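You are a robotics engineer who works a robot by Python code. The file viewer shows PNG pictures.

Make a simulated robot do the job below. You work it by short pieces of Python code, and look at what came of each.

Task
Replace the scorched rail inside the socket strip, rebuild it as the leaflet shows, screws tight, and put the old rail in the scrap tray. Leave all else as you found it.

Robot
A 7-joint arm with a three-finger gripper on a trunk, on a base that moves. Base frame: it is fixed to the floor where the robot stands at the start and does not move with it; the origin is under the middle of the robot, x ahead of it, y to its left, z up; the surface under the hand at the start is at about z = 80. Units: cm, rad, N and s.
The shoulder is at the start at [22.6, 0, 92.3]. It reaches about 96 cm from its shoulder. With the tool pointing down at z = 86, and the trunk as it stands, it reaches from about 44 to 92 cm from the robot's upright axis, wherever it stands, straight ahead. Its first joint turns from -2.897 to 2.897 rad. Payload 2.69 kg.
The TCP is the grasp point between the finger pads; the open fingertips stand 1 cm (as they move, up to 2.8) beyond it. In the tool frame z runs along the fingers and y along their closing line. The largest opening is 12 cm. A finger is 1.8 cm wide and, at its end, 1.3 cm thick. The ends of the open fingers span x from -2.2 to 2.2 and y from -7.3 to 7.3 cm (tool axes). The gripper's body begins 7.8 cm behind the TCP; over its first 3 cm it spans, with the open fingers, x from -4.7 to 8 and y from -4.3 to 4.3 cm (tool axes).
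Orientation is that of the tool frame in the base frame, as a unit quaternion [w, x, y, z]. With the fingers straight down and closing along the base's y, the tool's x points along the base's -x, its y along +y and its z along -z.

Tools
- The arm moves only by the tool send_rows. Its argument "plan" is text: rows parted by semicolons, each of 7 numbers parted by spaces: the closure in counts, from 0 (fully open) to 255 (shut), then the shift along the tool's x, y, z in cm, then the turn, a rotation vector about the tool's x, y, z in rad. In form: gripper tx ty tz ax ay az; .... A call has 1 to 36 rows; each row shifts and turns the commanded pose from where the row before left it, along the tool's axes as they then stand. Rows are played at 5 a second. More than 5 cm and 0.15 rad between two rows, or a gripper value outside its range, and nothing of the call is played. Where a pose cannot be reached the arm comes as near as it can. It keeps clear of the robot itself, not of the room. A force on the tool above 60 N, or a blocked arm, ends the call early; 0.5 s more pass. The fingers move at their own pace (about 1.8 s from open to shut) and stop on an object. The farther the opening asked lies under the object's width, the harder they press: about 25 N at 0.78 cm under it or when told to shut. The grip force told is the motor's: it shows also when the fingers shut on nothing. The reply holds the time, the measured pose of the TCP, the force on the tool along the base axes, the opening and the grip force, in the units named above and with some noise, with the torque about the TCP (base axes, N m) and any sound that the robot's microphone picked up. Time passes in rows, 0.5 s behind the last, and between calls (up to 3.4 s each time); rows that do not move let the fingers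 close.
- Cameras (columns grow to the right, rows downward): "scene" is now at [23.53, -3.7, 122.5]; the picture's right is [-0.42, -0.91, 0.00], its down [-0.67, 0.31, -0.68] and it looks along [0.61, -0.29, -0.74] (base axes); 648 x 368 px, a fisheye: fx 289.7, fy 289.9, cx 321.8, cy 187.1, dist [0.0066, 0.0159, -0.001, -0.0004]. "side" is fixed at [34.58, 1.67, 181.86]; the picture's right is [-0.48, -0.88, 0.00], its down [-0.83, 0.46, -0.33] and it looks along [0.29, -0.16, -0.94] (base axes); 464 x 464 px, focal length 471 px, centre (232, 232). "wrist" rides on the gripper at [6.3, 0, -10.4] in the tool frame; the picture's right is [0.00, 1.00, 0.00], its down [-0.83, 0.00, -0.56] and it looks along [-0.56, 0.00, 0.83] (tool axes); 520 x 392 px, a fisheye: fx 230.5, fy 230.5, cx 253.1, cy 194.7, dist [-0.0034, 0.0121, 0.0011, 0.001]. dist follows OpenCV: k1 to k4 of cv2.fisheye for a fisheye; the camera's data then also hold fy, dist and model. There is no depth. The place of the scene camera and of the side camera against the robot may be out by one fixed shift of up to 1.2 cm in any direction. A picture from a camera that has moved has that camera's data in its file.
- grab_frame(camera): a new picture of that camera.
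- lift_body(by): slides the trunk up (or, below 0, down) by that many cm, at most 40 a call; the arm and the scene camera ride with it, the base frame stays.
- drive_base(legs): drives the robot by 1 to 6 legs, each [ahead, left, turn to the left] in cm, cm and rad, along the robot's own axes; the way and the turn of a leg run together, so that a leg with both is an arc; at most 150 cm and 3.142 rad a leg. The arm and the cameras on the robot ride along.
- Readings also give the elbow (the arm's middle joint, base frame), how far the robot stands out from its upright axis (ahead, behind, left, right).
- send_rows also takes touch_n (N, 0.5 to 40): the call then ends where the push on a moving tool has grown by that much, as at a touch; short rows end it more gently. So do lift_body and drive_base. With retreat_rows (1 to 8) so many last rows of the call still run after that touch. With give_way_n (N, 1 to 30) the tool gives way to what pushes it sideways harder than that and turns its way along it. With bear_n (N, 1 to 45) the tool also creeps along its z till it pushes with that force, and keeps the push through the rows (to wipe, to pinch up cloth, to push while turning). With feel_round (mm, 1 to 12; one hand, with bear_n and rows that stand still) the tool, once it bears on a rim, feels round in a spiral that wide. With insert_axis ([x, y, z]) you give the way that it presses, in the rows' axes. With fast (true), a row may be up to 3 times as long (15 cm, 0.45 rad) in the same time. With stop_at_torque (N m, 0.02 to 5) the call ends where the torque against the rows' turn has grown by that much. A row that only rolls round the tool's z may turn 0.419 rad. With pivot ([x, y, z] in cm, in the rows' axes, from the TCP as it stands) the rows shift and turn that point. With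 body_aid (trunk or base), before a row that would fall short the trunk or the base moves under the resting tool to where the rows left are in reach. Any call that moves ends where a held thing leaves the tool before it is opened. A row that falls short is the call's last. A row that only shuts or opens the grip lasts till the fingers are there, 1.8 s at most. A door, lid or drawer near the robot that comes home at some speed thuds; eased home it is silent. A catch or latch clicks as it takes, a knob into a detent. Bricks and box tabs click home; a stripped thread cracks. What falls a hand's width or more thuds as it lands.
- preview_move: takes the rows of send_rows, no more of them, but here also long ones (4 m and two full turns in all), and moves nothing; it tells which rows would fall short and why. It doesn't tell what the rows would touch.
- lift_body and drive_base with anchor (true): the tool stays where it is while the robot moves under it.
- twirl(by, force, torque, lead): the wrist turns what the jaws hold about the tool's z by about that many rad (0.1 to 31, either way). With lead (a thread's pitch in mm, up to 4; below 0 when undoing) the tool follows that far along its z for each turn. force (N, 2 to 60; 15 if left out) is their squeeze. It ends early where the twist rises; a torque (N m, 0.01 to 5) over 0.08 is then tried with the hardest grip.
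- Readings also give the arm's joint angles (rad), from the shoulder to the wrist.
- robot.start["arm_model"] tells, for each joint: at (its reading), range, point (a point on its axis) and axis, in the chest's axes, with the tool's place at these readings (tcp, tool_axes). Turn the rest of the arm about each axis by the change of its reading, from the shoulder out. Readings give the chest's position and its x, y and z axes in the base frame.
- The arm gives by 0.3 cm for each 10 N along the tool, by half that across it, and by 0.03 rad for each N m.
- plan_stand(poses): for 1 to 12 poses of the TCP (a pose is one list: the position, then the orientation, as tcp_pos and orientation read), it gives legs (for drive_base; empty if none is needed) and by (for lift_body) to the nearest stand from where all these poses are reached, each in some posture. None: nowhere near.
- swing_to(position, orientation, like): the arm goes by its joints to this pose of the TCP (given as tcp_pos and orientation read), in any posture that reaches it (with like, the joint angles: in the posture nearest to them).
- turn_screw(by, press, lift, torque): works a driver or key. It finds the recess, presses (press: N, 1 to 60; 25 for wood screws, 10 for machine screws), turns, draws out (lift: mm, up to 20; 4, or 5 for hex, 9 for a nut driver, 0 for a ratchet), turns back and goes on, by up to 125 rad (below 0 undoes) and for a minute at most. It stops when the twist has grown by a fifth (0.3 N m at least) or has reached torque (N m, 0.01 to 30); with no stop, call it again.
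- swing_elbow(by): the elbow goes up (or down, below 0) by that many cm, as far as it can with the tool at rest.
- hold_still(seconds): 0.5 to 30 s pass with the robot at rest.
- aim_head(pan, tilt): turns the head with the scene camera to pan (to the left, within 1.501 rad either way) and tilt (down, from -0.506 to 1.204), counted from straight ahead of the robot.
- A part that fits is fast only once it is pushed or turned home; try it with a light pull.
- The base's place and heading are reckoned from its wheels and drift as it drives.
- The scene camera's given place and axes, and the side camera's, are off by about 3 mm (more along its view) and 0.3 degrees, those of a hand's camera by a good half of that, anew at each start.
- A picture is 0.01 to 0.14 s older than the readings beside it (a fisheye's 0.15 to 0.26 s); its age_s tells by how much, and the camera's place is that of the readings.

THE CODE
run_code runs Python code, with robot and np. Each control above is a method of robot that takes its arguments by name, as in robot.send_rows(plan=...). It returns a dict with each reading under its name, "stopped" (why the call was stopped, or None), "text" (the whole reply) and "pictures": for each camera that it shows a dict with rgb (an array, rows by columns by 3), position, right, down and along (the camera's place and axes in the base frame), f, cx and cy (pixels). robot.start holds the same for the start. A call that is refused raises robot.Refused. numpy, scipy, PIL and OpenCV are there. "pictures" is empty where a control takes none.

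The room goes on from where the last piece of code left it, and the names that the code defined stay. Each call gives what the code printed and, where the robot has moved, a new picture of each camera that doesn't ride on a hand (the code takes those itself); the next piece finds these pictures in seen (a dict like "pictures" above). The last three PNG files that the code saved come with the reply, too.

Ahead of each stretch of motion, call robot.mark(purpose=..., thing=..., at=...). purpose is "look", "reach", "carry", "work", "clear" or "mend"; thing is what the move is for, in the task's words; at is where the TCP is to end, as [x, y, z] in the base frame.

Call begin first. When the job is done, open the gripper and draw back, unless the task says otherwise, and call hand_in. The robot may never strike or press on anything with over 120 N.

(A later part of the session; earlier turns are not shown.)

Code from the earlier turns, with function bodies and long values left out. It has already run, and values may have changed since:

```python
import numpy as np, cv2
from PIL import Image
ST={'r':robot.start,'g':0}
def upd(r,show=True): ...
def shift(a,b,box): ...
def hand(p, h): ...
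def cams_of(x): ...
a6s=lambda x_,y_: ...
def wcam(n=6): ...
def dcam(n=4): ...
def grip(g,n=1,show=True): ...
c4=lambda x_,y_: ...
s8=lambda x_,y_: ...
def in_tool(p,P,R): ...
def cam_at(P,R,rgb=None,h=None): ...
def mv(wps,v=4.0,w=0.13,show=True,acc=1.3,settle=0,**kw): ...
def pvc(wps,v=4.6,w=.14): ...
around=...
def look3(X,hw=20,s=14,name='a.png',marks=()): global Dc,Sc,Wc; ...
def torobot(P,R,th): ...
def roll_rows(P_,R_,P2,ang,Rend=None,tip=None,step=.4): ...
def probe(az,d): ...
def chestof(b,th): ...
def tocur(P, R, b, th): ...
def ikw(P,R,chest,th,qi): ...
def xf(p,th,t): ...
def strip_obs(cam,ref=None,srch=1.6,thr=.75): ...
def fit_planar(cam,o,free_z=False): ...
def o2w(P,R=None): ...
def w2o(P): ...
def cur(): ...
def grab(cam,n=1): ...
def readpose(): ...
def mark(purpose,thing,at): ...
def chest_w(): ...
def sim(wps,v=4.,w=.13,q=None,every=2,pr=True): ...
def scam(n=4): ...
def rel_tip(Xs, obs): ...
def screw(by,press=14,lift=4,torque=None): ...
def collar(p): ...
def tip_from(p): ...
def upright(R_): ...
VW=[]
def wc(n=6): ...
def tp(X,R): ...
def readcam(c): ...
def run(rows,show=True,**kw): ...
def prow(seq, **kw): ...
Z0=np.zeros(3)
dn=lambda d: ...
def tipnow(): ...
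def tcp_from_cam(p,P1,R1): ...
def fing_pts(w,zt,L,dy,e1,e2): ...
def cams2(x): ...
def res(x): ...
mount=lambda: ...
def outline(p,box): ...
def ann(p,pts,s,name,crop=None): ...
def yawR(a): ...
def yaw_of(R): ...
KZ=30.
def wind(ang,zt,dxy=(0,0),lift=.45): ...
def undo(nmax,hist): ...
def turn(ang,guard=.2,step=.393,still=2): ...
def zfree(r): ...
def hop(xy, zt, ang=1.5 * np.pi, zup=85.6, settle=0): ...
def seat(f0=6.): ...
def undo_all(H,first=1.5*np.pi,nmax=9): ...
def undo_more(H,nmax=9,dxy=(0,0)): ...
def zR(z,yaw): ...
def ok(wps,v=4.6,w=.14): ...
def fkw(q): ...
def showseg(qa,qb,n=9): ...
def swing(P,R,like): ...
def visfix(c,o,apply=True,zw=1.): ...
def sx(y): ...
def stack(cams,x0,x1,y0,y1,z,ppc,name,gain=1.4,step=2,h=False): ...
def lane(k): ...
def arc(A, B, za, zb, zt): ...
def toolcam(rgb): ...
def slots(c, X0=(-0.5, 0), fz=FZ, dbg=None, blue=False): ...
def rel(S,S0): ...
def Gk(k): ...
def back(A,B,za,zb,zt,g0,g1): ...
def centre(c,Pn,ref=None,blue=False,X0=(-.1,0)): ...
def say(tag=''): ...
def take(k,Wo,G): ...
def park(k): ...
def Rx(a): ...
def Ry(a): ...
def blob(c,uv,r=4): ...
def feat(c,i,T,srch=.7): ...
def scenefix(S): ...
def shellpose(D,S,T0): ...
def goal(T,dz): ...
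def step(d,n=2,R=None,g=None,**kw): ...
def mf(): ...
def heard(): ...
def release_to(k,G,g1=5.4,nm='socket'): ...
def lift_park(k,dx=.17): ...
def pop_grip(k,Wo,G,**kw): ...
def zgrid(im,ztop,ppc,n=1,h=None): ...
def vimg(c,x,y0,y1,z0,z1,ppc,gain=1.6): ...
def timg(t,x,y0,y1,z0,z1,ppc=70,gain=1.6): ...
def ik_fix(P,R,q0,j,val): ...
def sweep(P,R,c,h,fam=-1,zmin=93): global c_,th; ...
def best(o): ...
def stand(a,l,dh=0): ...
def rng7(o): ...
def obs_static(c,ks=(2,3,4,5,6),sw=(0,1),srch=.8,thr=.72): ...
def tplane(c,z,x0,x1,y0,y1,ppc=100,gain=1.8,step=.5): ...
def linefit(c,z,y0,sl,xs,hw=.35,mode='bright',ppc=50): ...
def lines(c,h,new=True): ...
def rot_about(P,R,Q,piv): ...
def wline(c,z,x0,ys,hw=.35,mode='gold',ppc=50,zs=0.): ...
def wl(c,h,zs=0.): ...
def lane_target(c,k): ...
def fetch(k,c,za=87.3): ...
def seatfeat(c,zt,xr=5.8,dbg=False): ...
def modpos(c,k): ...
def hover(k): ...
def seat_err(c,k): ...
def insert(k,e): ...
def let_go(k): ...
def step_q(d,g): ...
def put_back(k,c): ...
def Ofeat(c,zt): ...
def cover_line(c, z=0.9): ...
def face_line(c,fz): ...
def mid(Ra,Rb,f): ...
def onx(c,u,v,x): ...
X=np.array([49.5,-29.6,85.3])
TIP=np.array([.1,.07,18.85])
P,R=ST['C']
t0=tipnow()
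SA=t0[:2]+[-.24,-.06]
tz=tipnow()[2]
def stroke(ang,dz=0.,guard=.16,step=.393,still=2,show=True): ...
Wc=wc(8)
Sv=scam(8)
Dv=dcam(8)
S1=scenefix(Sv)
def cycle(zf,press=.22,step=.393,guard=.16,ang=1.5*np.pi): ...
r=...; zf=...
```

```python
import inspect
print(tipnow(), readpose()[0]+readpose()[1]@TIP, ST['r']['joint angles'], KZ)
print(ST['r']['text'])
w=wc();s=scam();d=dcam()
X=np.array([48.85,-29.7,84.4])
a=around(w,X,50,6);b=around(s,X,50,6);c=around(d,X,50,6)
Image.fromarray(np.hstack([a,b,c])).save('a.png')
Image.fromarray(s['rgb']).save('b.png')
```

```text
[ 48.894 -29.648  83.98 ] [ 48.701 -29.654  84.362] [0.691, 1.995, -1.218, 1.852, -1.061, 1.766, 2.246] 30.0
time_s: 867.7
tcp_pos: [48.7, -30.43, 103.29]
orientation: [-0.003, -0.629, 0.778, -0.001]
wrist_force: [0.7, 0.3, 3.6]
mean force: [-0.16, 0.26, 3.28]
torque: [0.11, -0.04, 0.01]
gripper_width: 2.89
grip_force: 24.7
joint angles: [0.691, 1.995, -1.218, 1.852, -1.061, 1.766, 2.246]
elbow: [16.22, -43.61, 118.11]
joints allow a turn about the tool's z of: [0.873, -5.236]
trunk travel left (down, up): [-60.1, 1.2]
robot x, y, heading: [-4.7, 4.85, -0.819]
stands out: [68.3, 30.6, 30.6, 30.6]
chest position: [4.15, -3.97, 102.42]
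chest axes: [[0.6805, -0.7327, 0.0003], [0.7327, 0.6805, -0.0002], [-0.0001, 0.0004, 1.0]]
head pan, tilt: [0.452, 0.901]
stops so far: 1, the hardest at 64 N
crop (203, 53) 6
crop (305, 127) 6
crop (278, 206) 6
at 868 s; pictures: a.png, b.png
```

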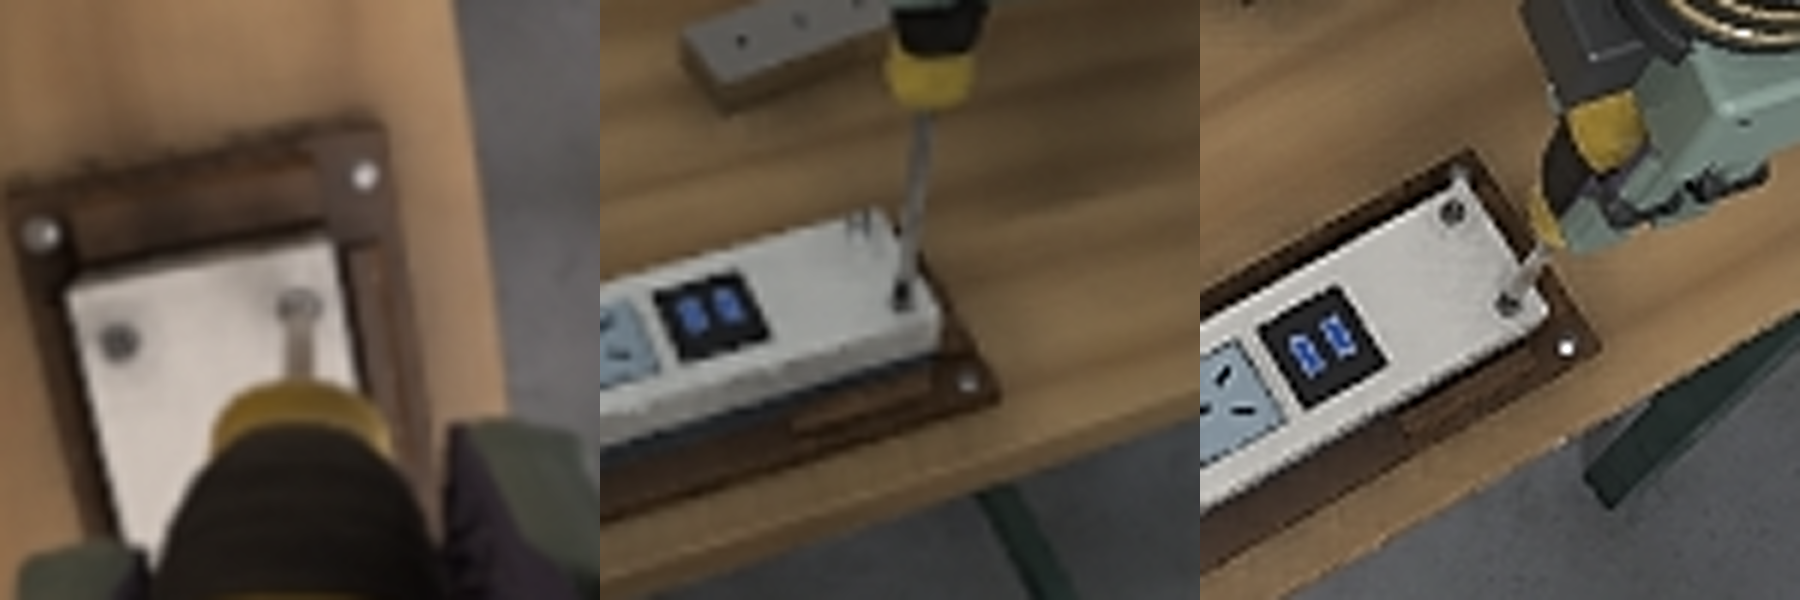

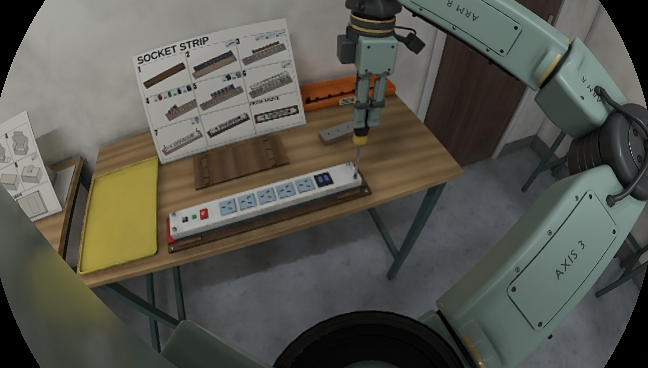

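```python
mark('work','screw A of the socket strip',ST['C'][0])
r,z=cycle(zf,press=.25,step=.393,guard=.14);print(z,zf,heard());zf=.5*(z+zf-.052)
print(r['text'])
```

```text
t 873.9 F [-0.25, 0.4, 2.99] T [0.1, 0.06, -0.01] w 2.89 q [0.696, 2.011, -1.236, 1.852, -1.047, 1.745, 2.232] z 103.12 stop: None []
   free height 83.972 read tip [ 48.76 -29.65  84.24]
83.97183333333334 84.15416666666668 None
time_s: 873.9
tcp_pos: [48.76, -30.62, 103.12]
orientation: [-0.003, -0.63, 0.777, 0.002]
wrist_force: [-0.8, 0.8, 3.1]
mean force: [-0.25, 0.4, 2.99]
torque: [0.1, 0.06, -0.01]
gripper_width: 2.89
grip_force: 25.4
joint angles: [0.696, 2.011, -1.236, 1.852, -1.047, 1.745, 2.232]
elbow: [15.91, -43.41, 118.99]
joints allow a turn about the tool's z of: [0.873, -5.236]
trunk travel left (down, up): [-60.1, 1.2]
robot x, y, heading: [-4.7, 4.85, -0.819]
stands out: [68.4, 30.6, 30.6, 30.6]
chest position: [4.15, -4.03, 102.47]
chest axes: [[0.6805, -0.7327, 0.0002], [0.7327, 0.6805, 0.0001], [-0.0002, 0.0001, 1.0]]
head pan, tilt: [0.452, 0.901]
stops so far: 1, the hardest at 64 N
at 874 s; pictures: scene, side
```

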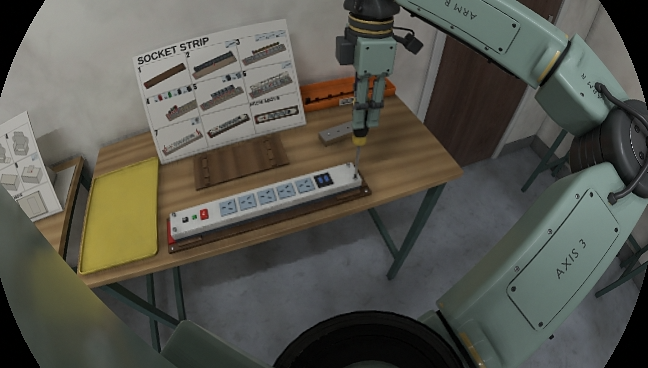

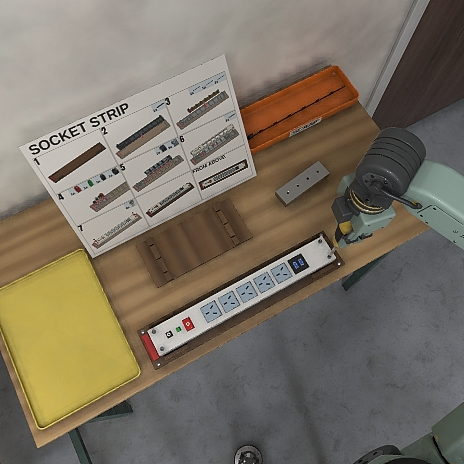

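```python
w2=wc();s2=scam();d2=dcam()
print(len(VW))
ims=[]
for c in VW[-7:]:
    a=c['rgb'][85:165,215:295];ims.append(cv2.resize(a,None,fx=5,fy=5,interpolation=cv2.INTER_CUBIC))
Image.fromarray(np.vstack([np.hstack(ims[:4]),np.hstack(ims[3:])])).save('a.png')
for c in VW[-7:]:
    g=c['rgb'].astype(float)[:,250:257].mean(1); y=(g[:,0]+g[:,1])/2-g[:,2]
    print(np.round(c['position'],2), np.round(y[112:130]).astype(int))
X=np.array([50.6,-29.7,84.4])
Image.fromarray(np.hstack([around(s,X,22,14),around(s2,X,22,14)])).save('b.png')
```

```text
131
[ 31.52 -52.23  88.47] [ 30  35  50  72  92 104 107 105  95  75  47  23  11   8   8   8   7   8]
[ 31.53 -52.04  88.68] [ 26  28  35  53  76  95 104 106 104  96  77  48  23  11   8   8   8   7]
[ 51.97 -24.74 115.55] [15 16 21 33 49 64 72 74 71 66 53 34 18 11  9  9  8  8]
[ 51.93 -24.82 113.89] [14 16 22 34 52 67 75 77 74 67 53 34 18 11  9  9  9  9]
[ 47.85 -35.39 113.54] [19 20 22 27 36 46 53 56 56 52 45 33 20 12  8  8  7  7]
[ 47.9  -35.34 113.13] [18 18 20 26 36 46 53 55 55 53 45 33 20 12  9  8  7  7]
[ 47.9  -35.33 113.  ] [17 17 20 26 36 46 52 54 54 51 43 31 19 11  8  7  7  7]
crop (330, 149) 14
crop (330, 150) 14
at 874 s; pictures: a.png, b.png
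```

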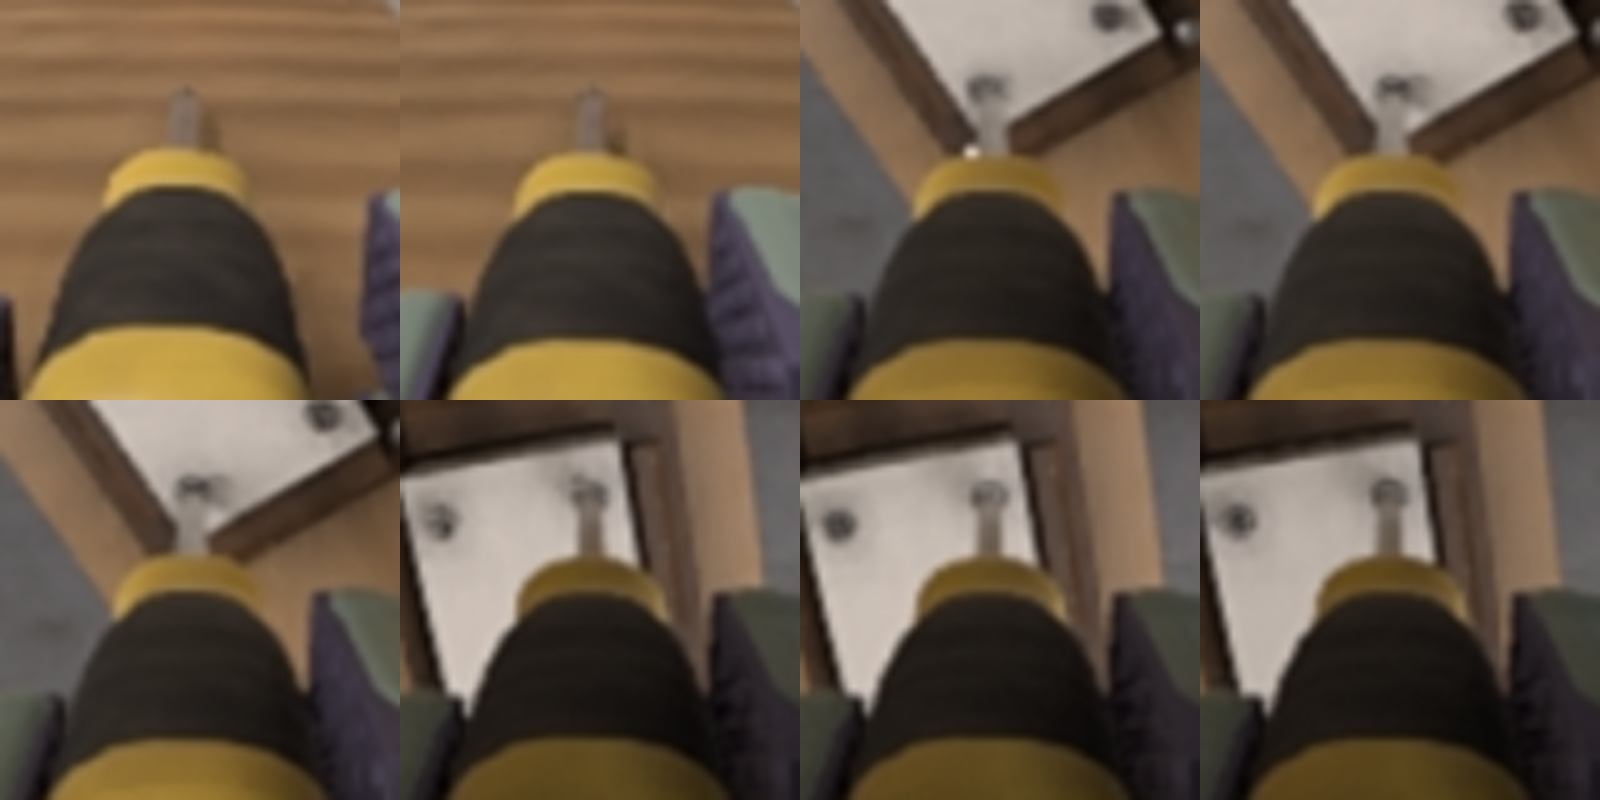

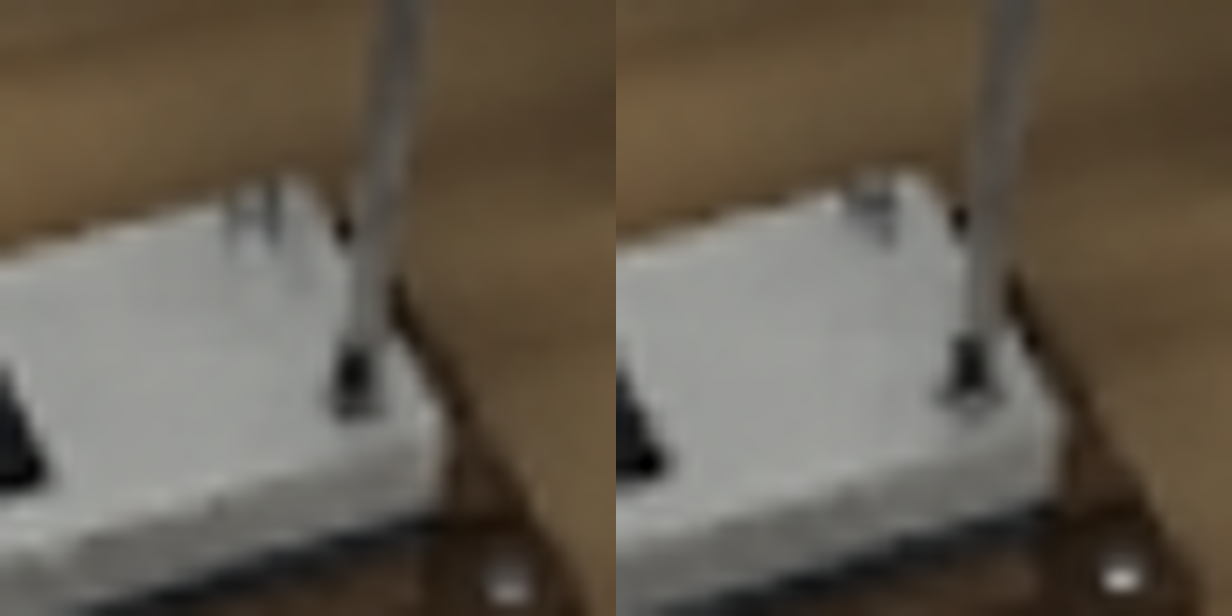

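```python
print(zf)
r,z=cycle(zf,press=.27,step=.3,guard=.13);print(z,zf,heard(),r['stopped'],r['torque']);zf=.5*(z+zf-.052)
```

```text
84.03700000000002
t 881.4 F [-0.13, 0.13, 5.66] T [0.05, -0.02, 0.04] w 2.89 q [0.696, 1.99, -1.22, 1.859, -1.061, 1.759, 2.246] z 102.93 stop: None []
   free height 83.924 read tip [ 48.64 -29.67  84.1 ]
83.92366666666679 84.03700000000002 None None [0.05, -0.02, 0.04]
at 881 s; pictures: scene, side
```

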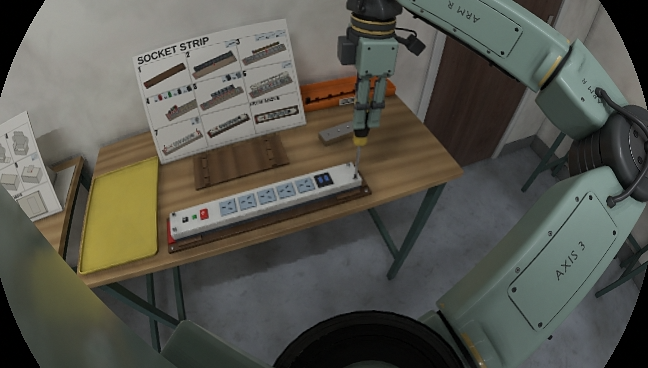

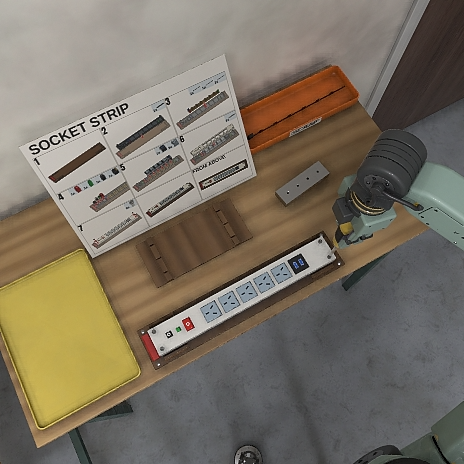

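```python
zf=z
r,z=cycle(zf,press=.25,step=.2,guard=.13);print(z,zf,heard(),r['stopped'],r['torque']);print(r['text'])
```

```text
t 889.4 F [0.0, -0.4, 2.0] T [-0.01, 0.02, -0.02] w 2.89 q [0.716, 2.021, -1.237, 1.866, -1.042, 1.73, -0.194] z 102.98 stop: stopped in row 13: the torque grew by the amount asked; the commanded pose is now the measured one []
   free height 84.239 read tip [ 48.87 -29.73  84.15]
84.23929465542422 83.92366666666679 None stopped in row 13: the torque grew by the amount asked; the commanded pose is now the measured one [-0.01, 0.02, -0.02]
time_s: 889.4
tcp_pos: [48.57, -30.64, 102.98]
orientation: [0.002, 0.949, 0.315, -0.001]
wrist_force: [0.0, -0.4, 2.0]
torque: [-0.01, 0.02, -0.02]
gripper_width: 2.89
grip_force: 24.9
joint angles: [0.716, 2.021, -1.237, 1.866, -1.042, 1.73, -0.194]
elbow: [15.35, -43.03, 119.21]
joints allow a turn about the tool's z of: [3.142, -2.793]
trunk travel left (down, up): [-60.2, 1.2]
robot x, y, heading: [-4.71, 4.85, -0.819]
stands out: [66.8, 30.6, 30.6, 30.6]
chest position: [4.17, -3.98, 102.57]
chest axes: [[0.6805, -0.7328, 0.0001], [0.7328, 0.6805, 0.0], [-0.0001, 0.0001, 1.0]]
head pan, tilt: [0.452, 0.901]
stops so far: 1, the hardest at 64 N
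stopped in row 13: the torque grew by the amount asked; the commanded pose is now the measured one
at 889 s; pictures: scene, side
```

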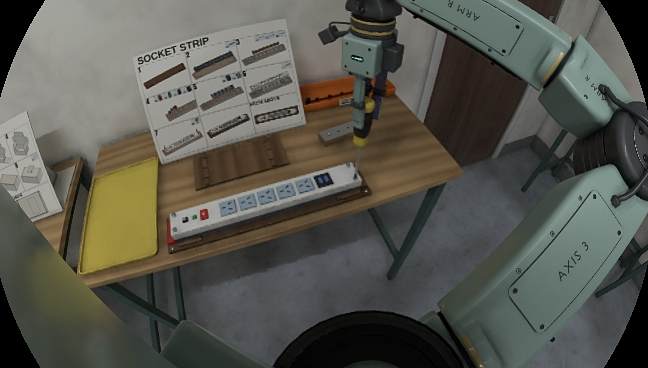

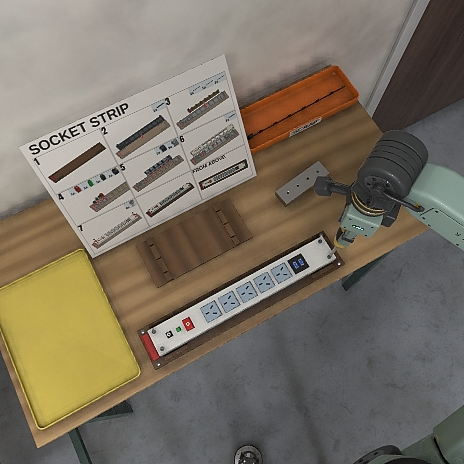

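```python
def tq(r): return r['torque'][2]
r=prow([(dn(.14),0),(dn(.14),0),(Z0,0),(Z0,0)])
for i in range(4):
    r=prow([(Z0,.05),(Z0,0)],show=False)
    print(i,r['joint angles'][6],r['torque'],r['wrist_force'],r['gripper_width'],heard())
    if tq(r)>.2 or heard(): break
```

```text
t 890.3 F [-0.4, -0.24, 7.58] T [-0.05, -0.01, -0.01] w 2.89 q [0.714, 2.021, -1.237, 1.866, -1.044, 1.73, -0.194] z 102.97 stop: None []
0 -0.14 [-0.01, 0.04, 0.0] [0.1, -0.8, 6.8] 2.89 None
1 -0.096 [-0.01, 0.1, 0.14] [0.0, 0.5, 6.5] 2.89 None
2 -0.051 [-0.02, 0.0, 0.16] [-0.5, -0.1, 5.1] 2.89 None
3 -0.002 [-0.05, 0.01, 0.15] [-0.5, -0.4, 2.8] 2.89 None
at 893 s; pictures: scene, side
```

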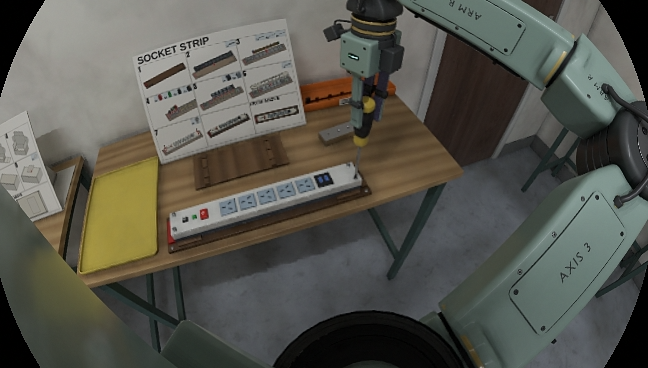

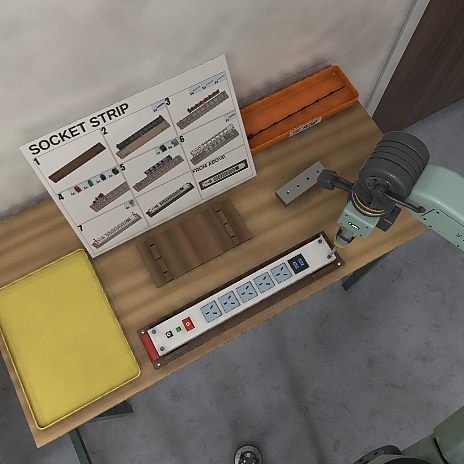

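```python
w3=wc(8);s3=scam();d3=dcam()
f=lambda c:cv2.resize(c['rgb'][80:392,130:390],None,fx=3,fy=3,interpolation=cv2.INTER_CUBIC)
Image.fromarray(np.hstack([f(w2),f(w3)])).save('a.png')
X=np.array([48.85,-29.7,84.4])
Image.fromarray(np.hstack([around(w3,X,25,12),around(s3,X,25,12),around(d3,X,25,12)])).save('b.png')
print(ST['r']['text'])
```

```text
crop (227, 79) 12
crop (330, 152) 12
crop (303, 231) 12
time_s: 892.7
tcp_pos: [48.44, -30.7, 103.08]
orientation: [0.003, 0.975, 0.223, 0.002]
wrist_force: [-0.5, -0.4, 2.8]
torque: [-0.05, 0.01, 0.15]
gripper_width: 2.89
grip_force: 24.2
joint angles: [0.719, 2.025, -1.236, 1.868, -1.038, 1.724, -0.002]
elbow: [15.44, -43.36, 119.04]
joints allow a turn about the tool's z of: [2.967, -3.142]
trunk travel left (down, up): [-60.2, 1.2]
robot x, y, heading: [-4.7, 4.85, -0.819]
stands out: [66.9, 30.6, 30.6, 30.6]
chest position: [4.09, -4.01, 102.48]
chest axes: [[0.6805, -0.7327, 0.0003], [0.7327, 0.6805, 0.0001], [-0.0003, 0.0002, 1.0]]
head pan, tilt: [0.452, 0.901]
stops so far: 1, the hardest at 64 N
at 893 s; pictures: a.png, b.png
```

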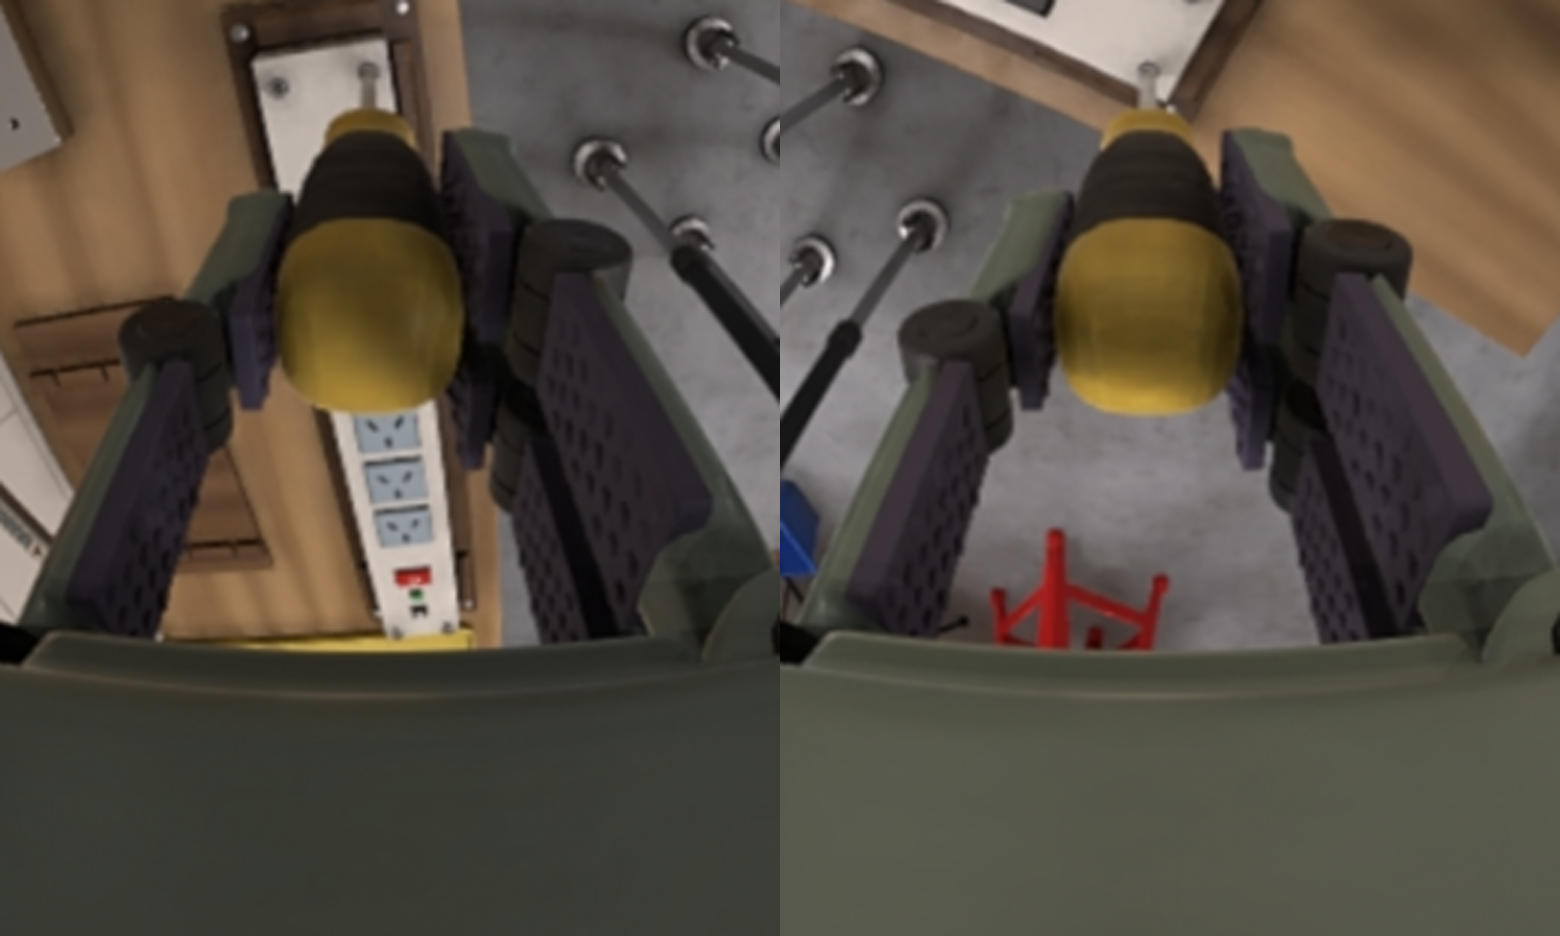

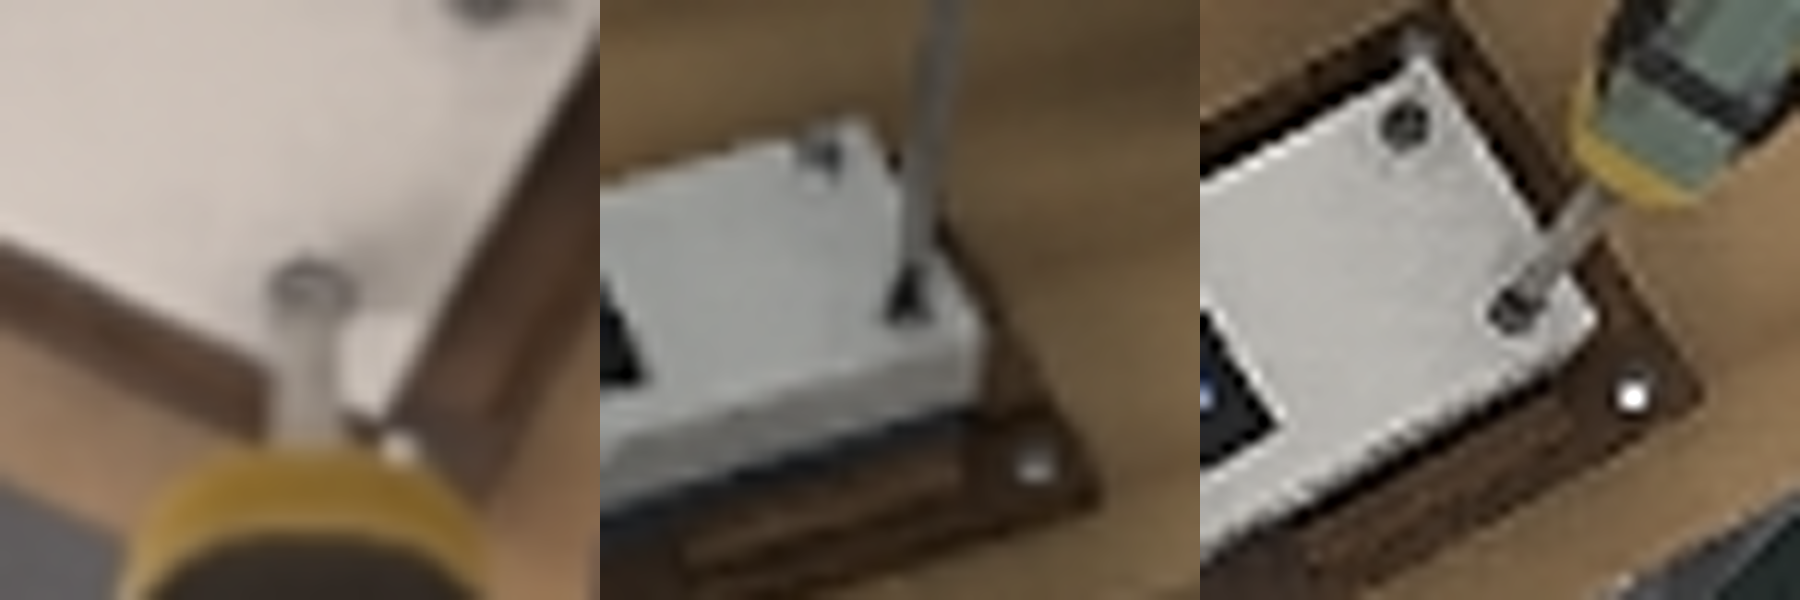

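```python
r=prow([(dn(.15),0),(Z0,0)],show=False);print(r['torque'],r['wrist_force'])
for i in range(4):
    r=prow([(Z0,.08),(Z0,0)],show=False)
    print(i,r['joint angles'][6],r['torque'],r['wrist_force'],r['gripper_width'],r['tcp_pos'],heard())
    if tq(r)>.26 or heard() or r['gripper_width']>2.95 or r['wrist_force'][2]<2: break
w4=wc(8)
Image.fromarray(np.hstack([f(w3),f(w4)])).save('a.png')
```

```text
[-0.08, 0.01, 0.15] [-0.2, 0.0, 7.8]
0 0.099 [-0.02, 0.05, 0.16] [-0.2, -0.3, 9.8] 2.89 [48.36, -30.44, 103.09] None
1 0.176 [-0.06, 0.1, 0.16] [-1.0, -1.0, 9.7] 2.89 [48.41, -30.43, 103.09] pop
at 894 s; pictures: scene, side, a.png
```

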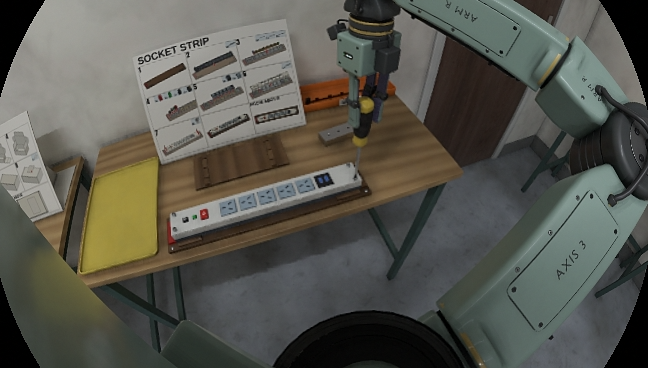

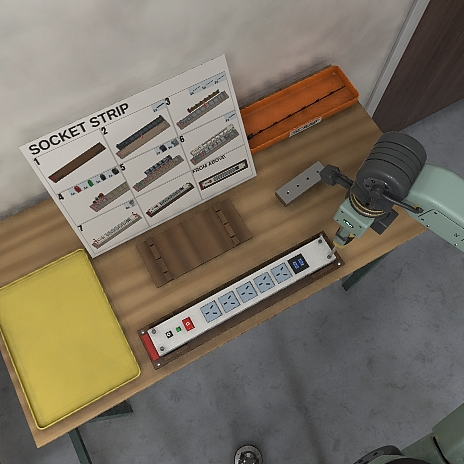

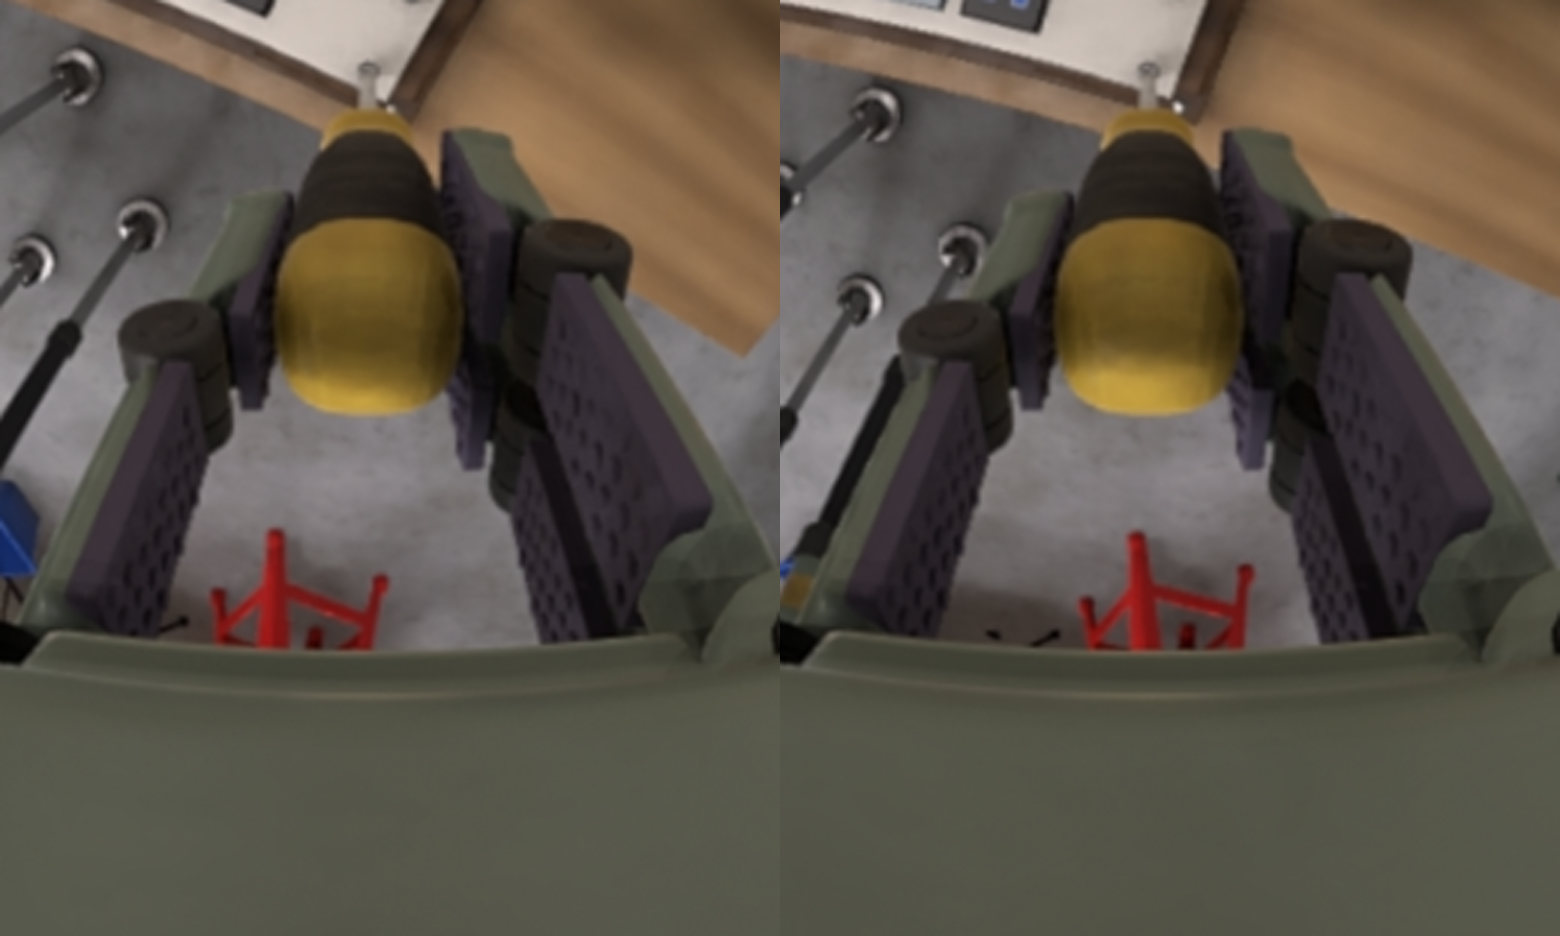

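```python
print(ST['r']['text'])
s4=scam(8);d4=dcam(8)
X=np.array([49.5,-28.5,84.0])
Image.fromarray(np.vstack([np.hstack([around(w3,X,30,10),around(s3,X,30,10),around(d3,X,30,10)]),np.hstack([around(w4,X,30,10),around(s4,X,30,10),around(d4,X,30,10)])])).save('b.png')
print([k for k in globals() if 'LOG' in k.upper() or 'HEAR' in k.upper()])
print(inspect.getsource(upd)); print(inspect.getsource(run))
```

```text
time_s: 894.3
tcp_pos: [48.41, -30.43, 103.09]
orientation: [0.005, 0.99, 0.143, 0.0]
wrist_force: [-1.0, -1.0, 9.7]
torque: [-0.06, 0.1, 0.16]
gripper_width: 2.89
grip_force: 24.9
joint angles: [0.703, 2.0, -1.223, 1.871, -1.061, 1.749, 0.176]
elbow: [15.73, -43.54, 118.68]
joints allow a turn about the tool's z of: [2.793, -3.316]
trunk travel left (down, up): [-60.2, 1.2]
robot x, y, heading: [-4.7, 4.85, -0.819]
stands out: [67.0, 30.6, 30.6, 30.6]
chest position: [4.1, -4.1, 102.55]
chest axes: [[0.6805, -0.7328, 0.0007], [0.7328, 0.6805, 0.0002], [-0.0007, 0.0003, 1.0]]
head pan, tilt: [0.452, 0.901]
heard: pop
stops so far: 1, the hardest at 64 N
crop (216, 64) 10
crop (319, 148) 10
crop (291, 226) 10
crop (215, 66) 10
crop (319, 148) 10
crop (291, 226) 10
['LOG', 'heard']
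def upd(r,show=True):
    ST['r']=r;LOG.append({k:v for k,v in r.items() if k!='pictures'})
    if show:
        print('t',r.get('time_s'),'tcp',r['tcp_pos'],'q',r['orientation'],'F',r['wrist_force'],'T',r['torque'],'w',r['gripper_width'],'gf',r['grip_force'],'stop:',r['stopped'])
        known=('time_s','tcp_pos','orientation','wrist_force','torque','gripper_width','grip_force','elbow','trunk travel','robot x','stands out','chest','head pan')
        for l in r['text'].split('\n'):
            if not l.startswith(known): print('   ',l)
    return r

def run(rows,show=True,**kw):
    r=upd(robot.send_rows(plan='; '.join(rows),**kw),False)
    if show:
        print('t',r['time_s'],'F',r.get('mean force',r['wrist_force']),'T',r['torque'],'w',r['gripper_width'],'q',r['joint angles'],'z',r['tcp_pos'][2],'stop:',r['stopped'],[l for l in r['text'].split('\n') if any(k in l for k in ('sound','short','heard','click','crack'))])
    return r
at 894 s; pictures: b.png
```

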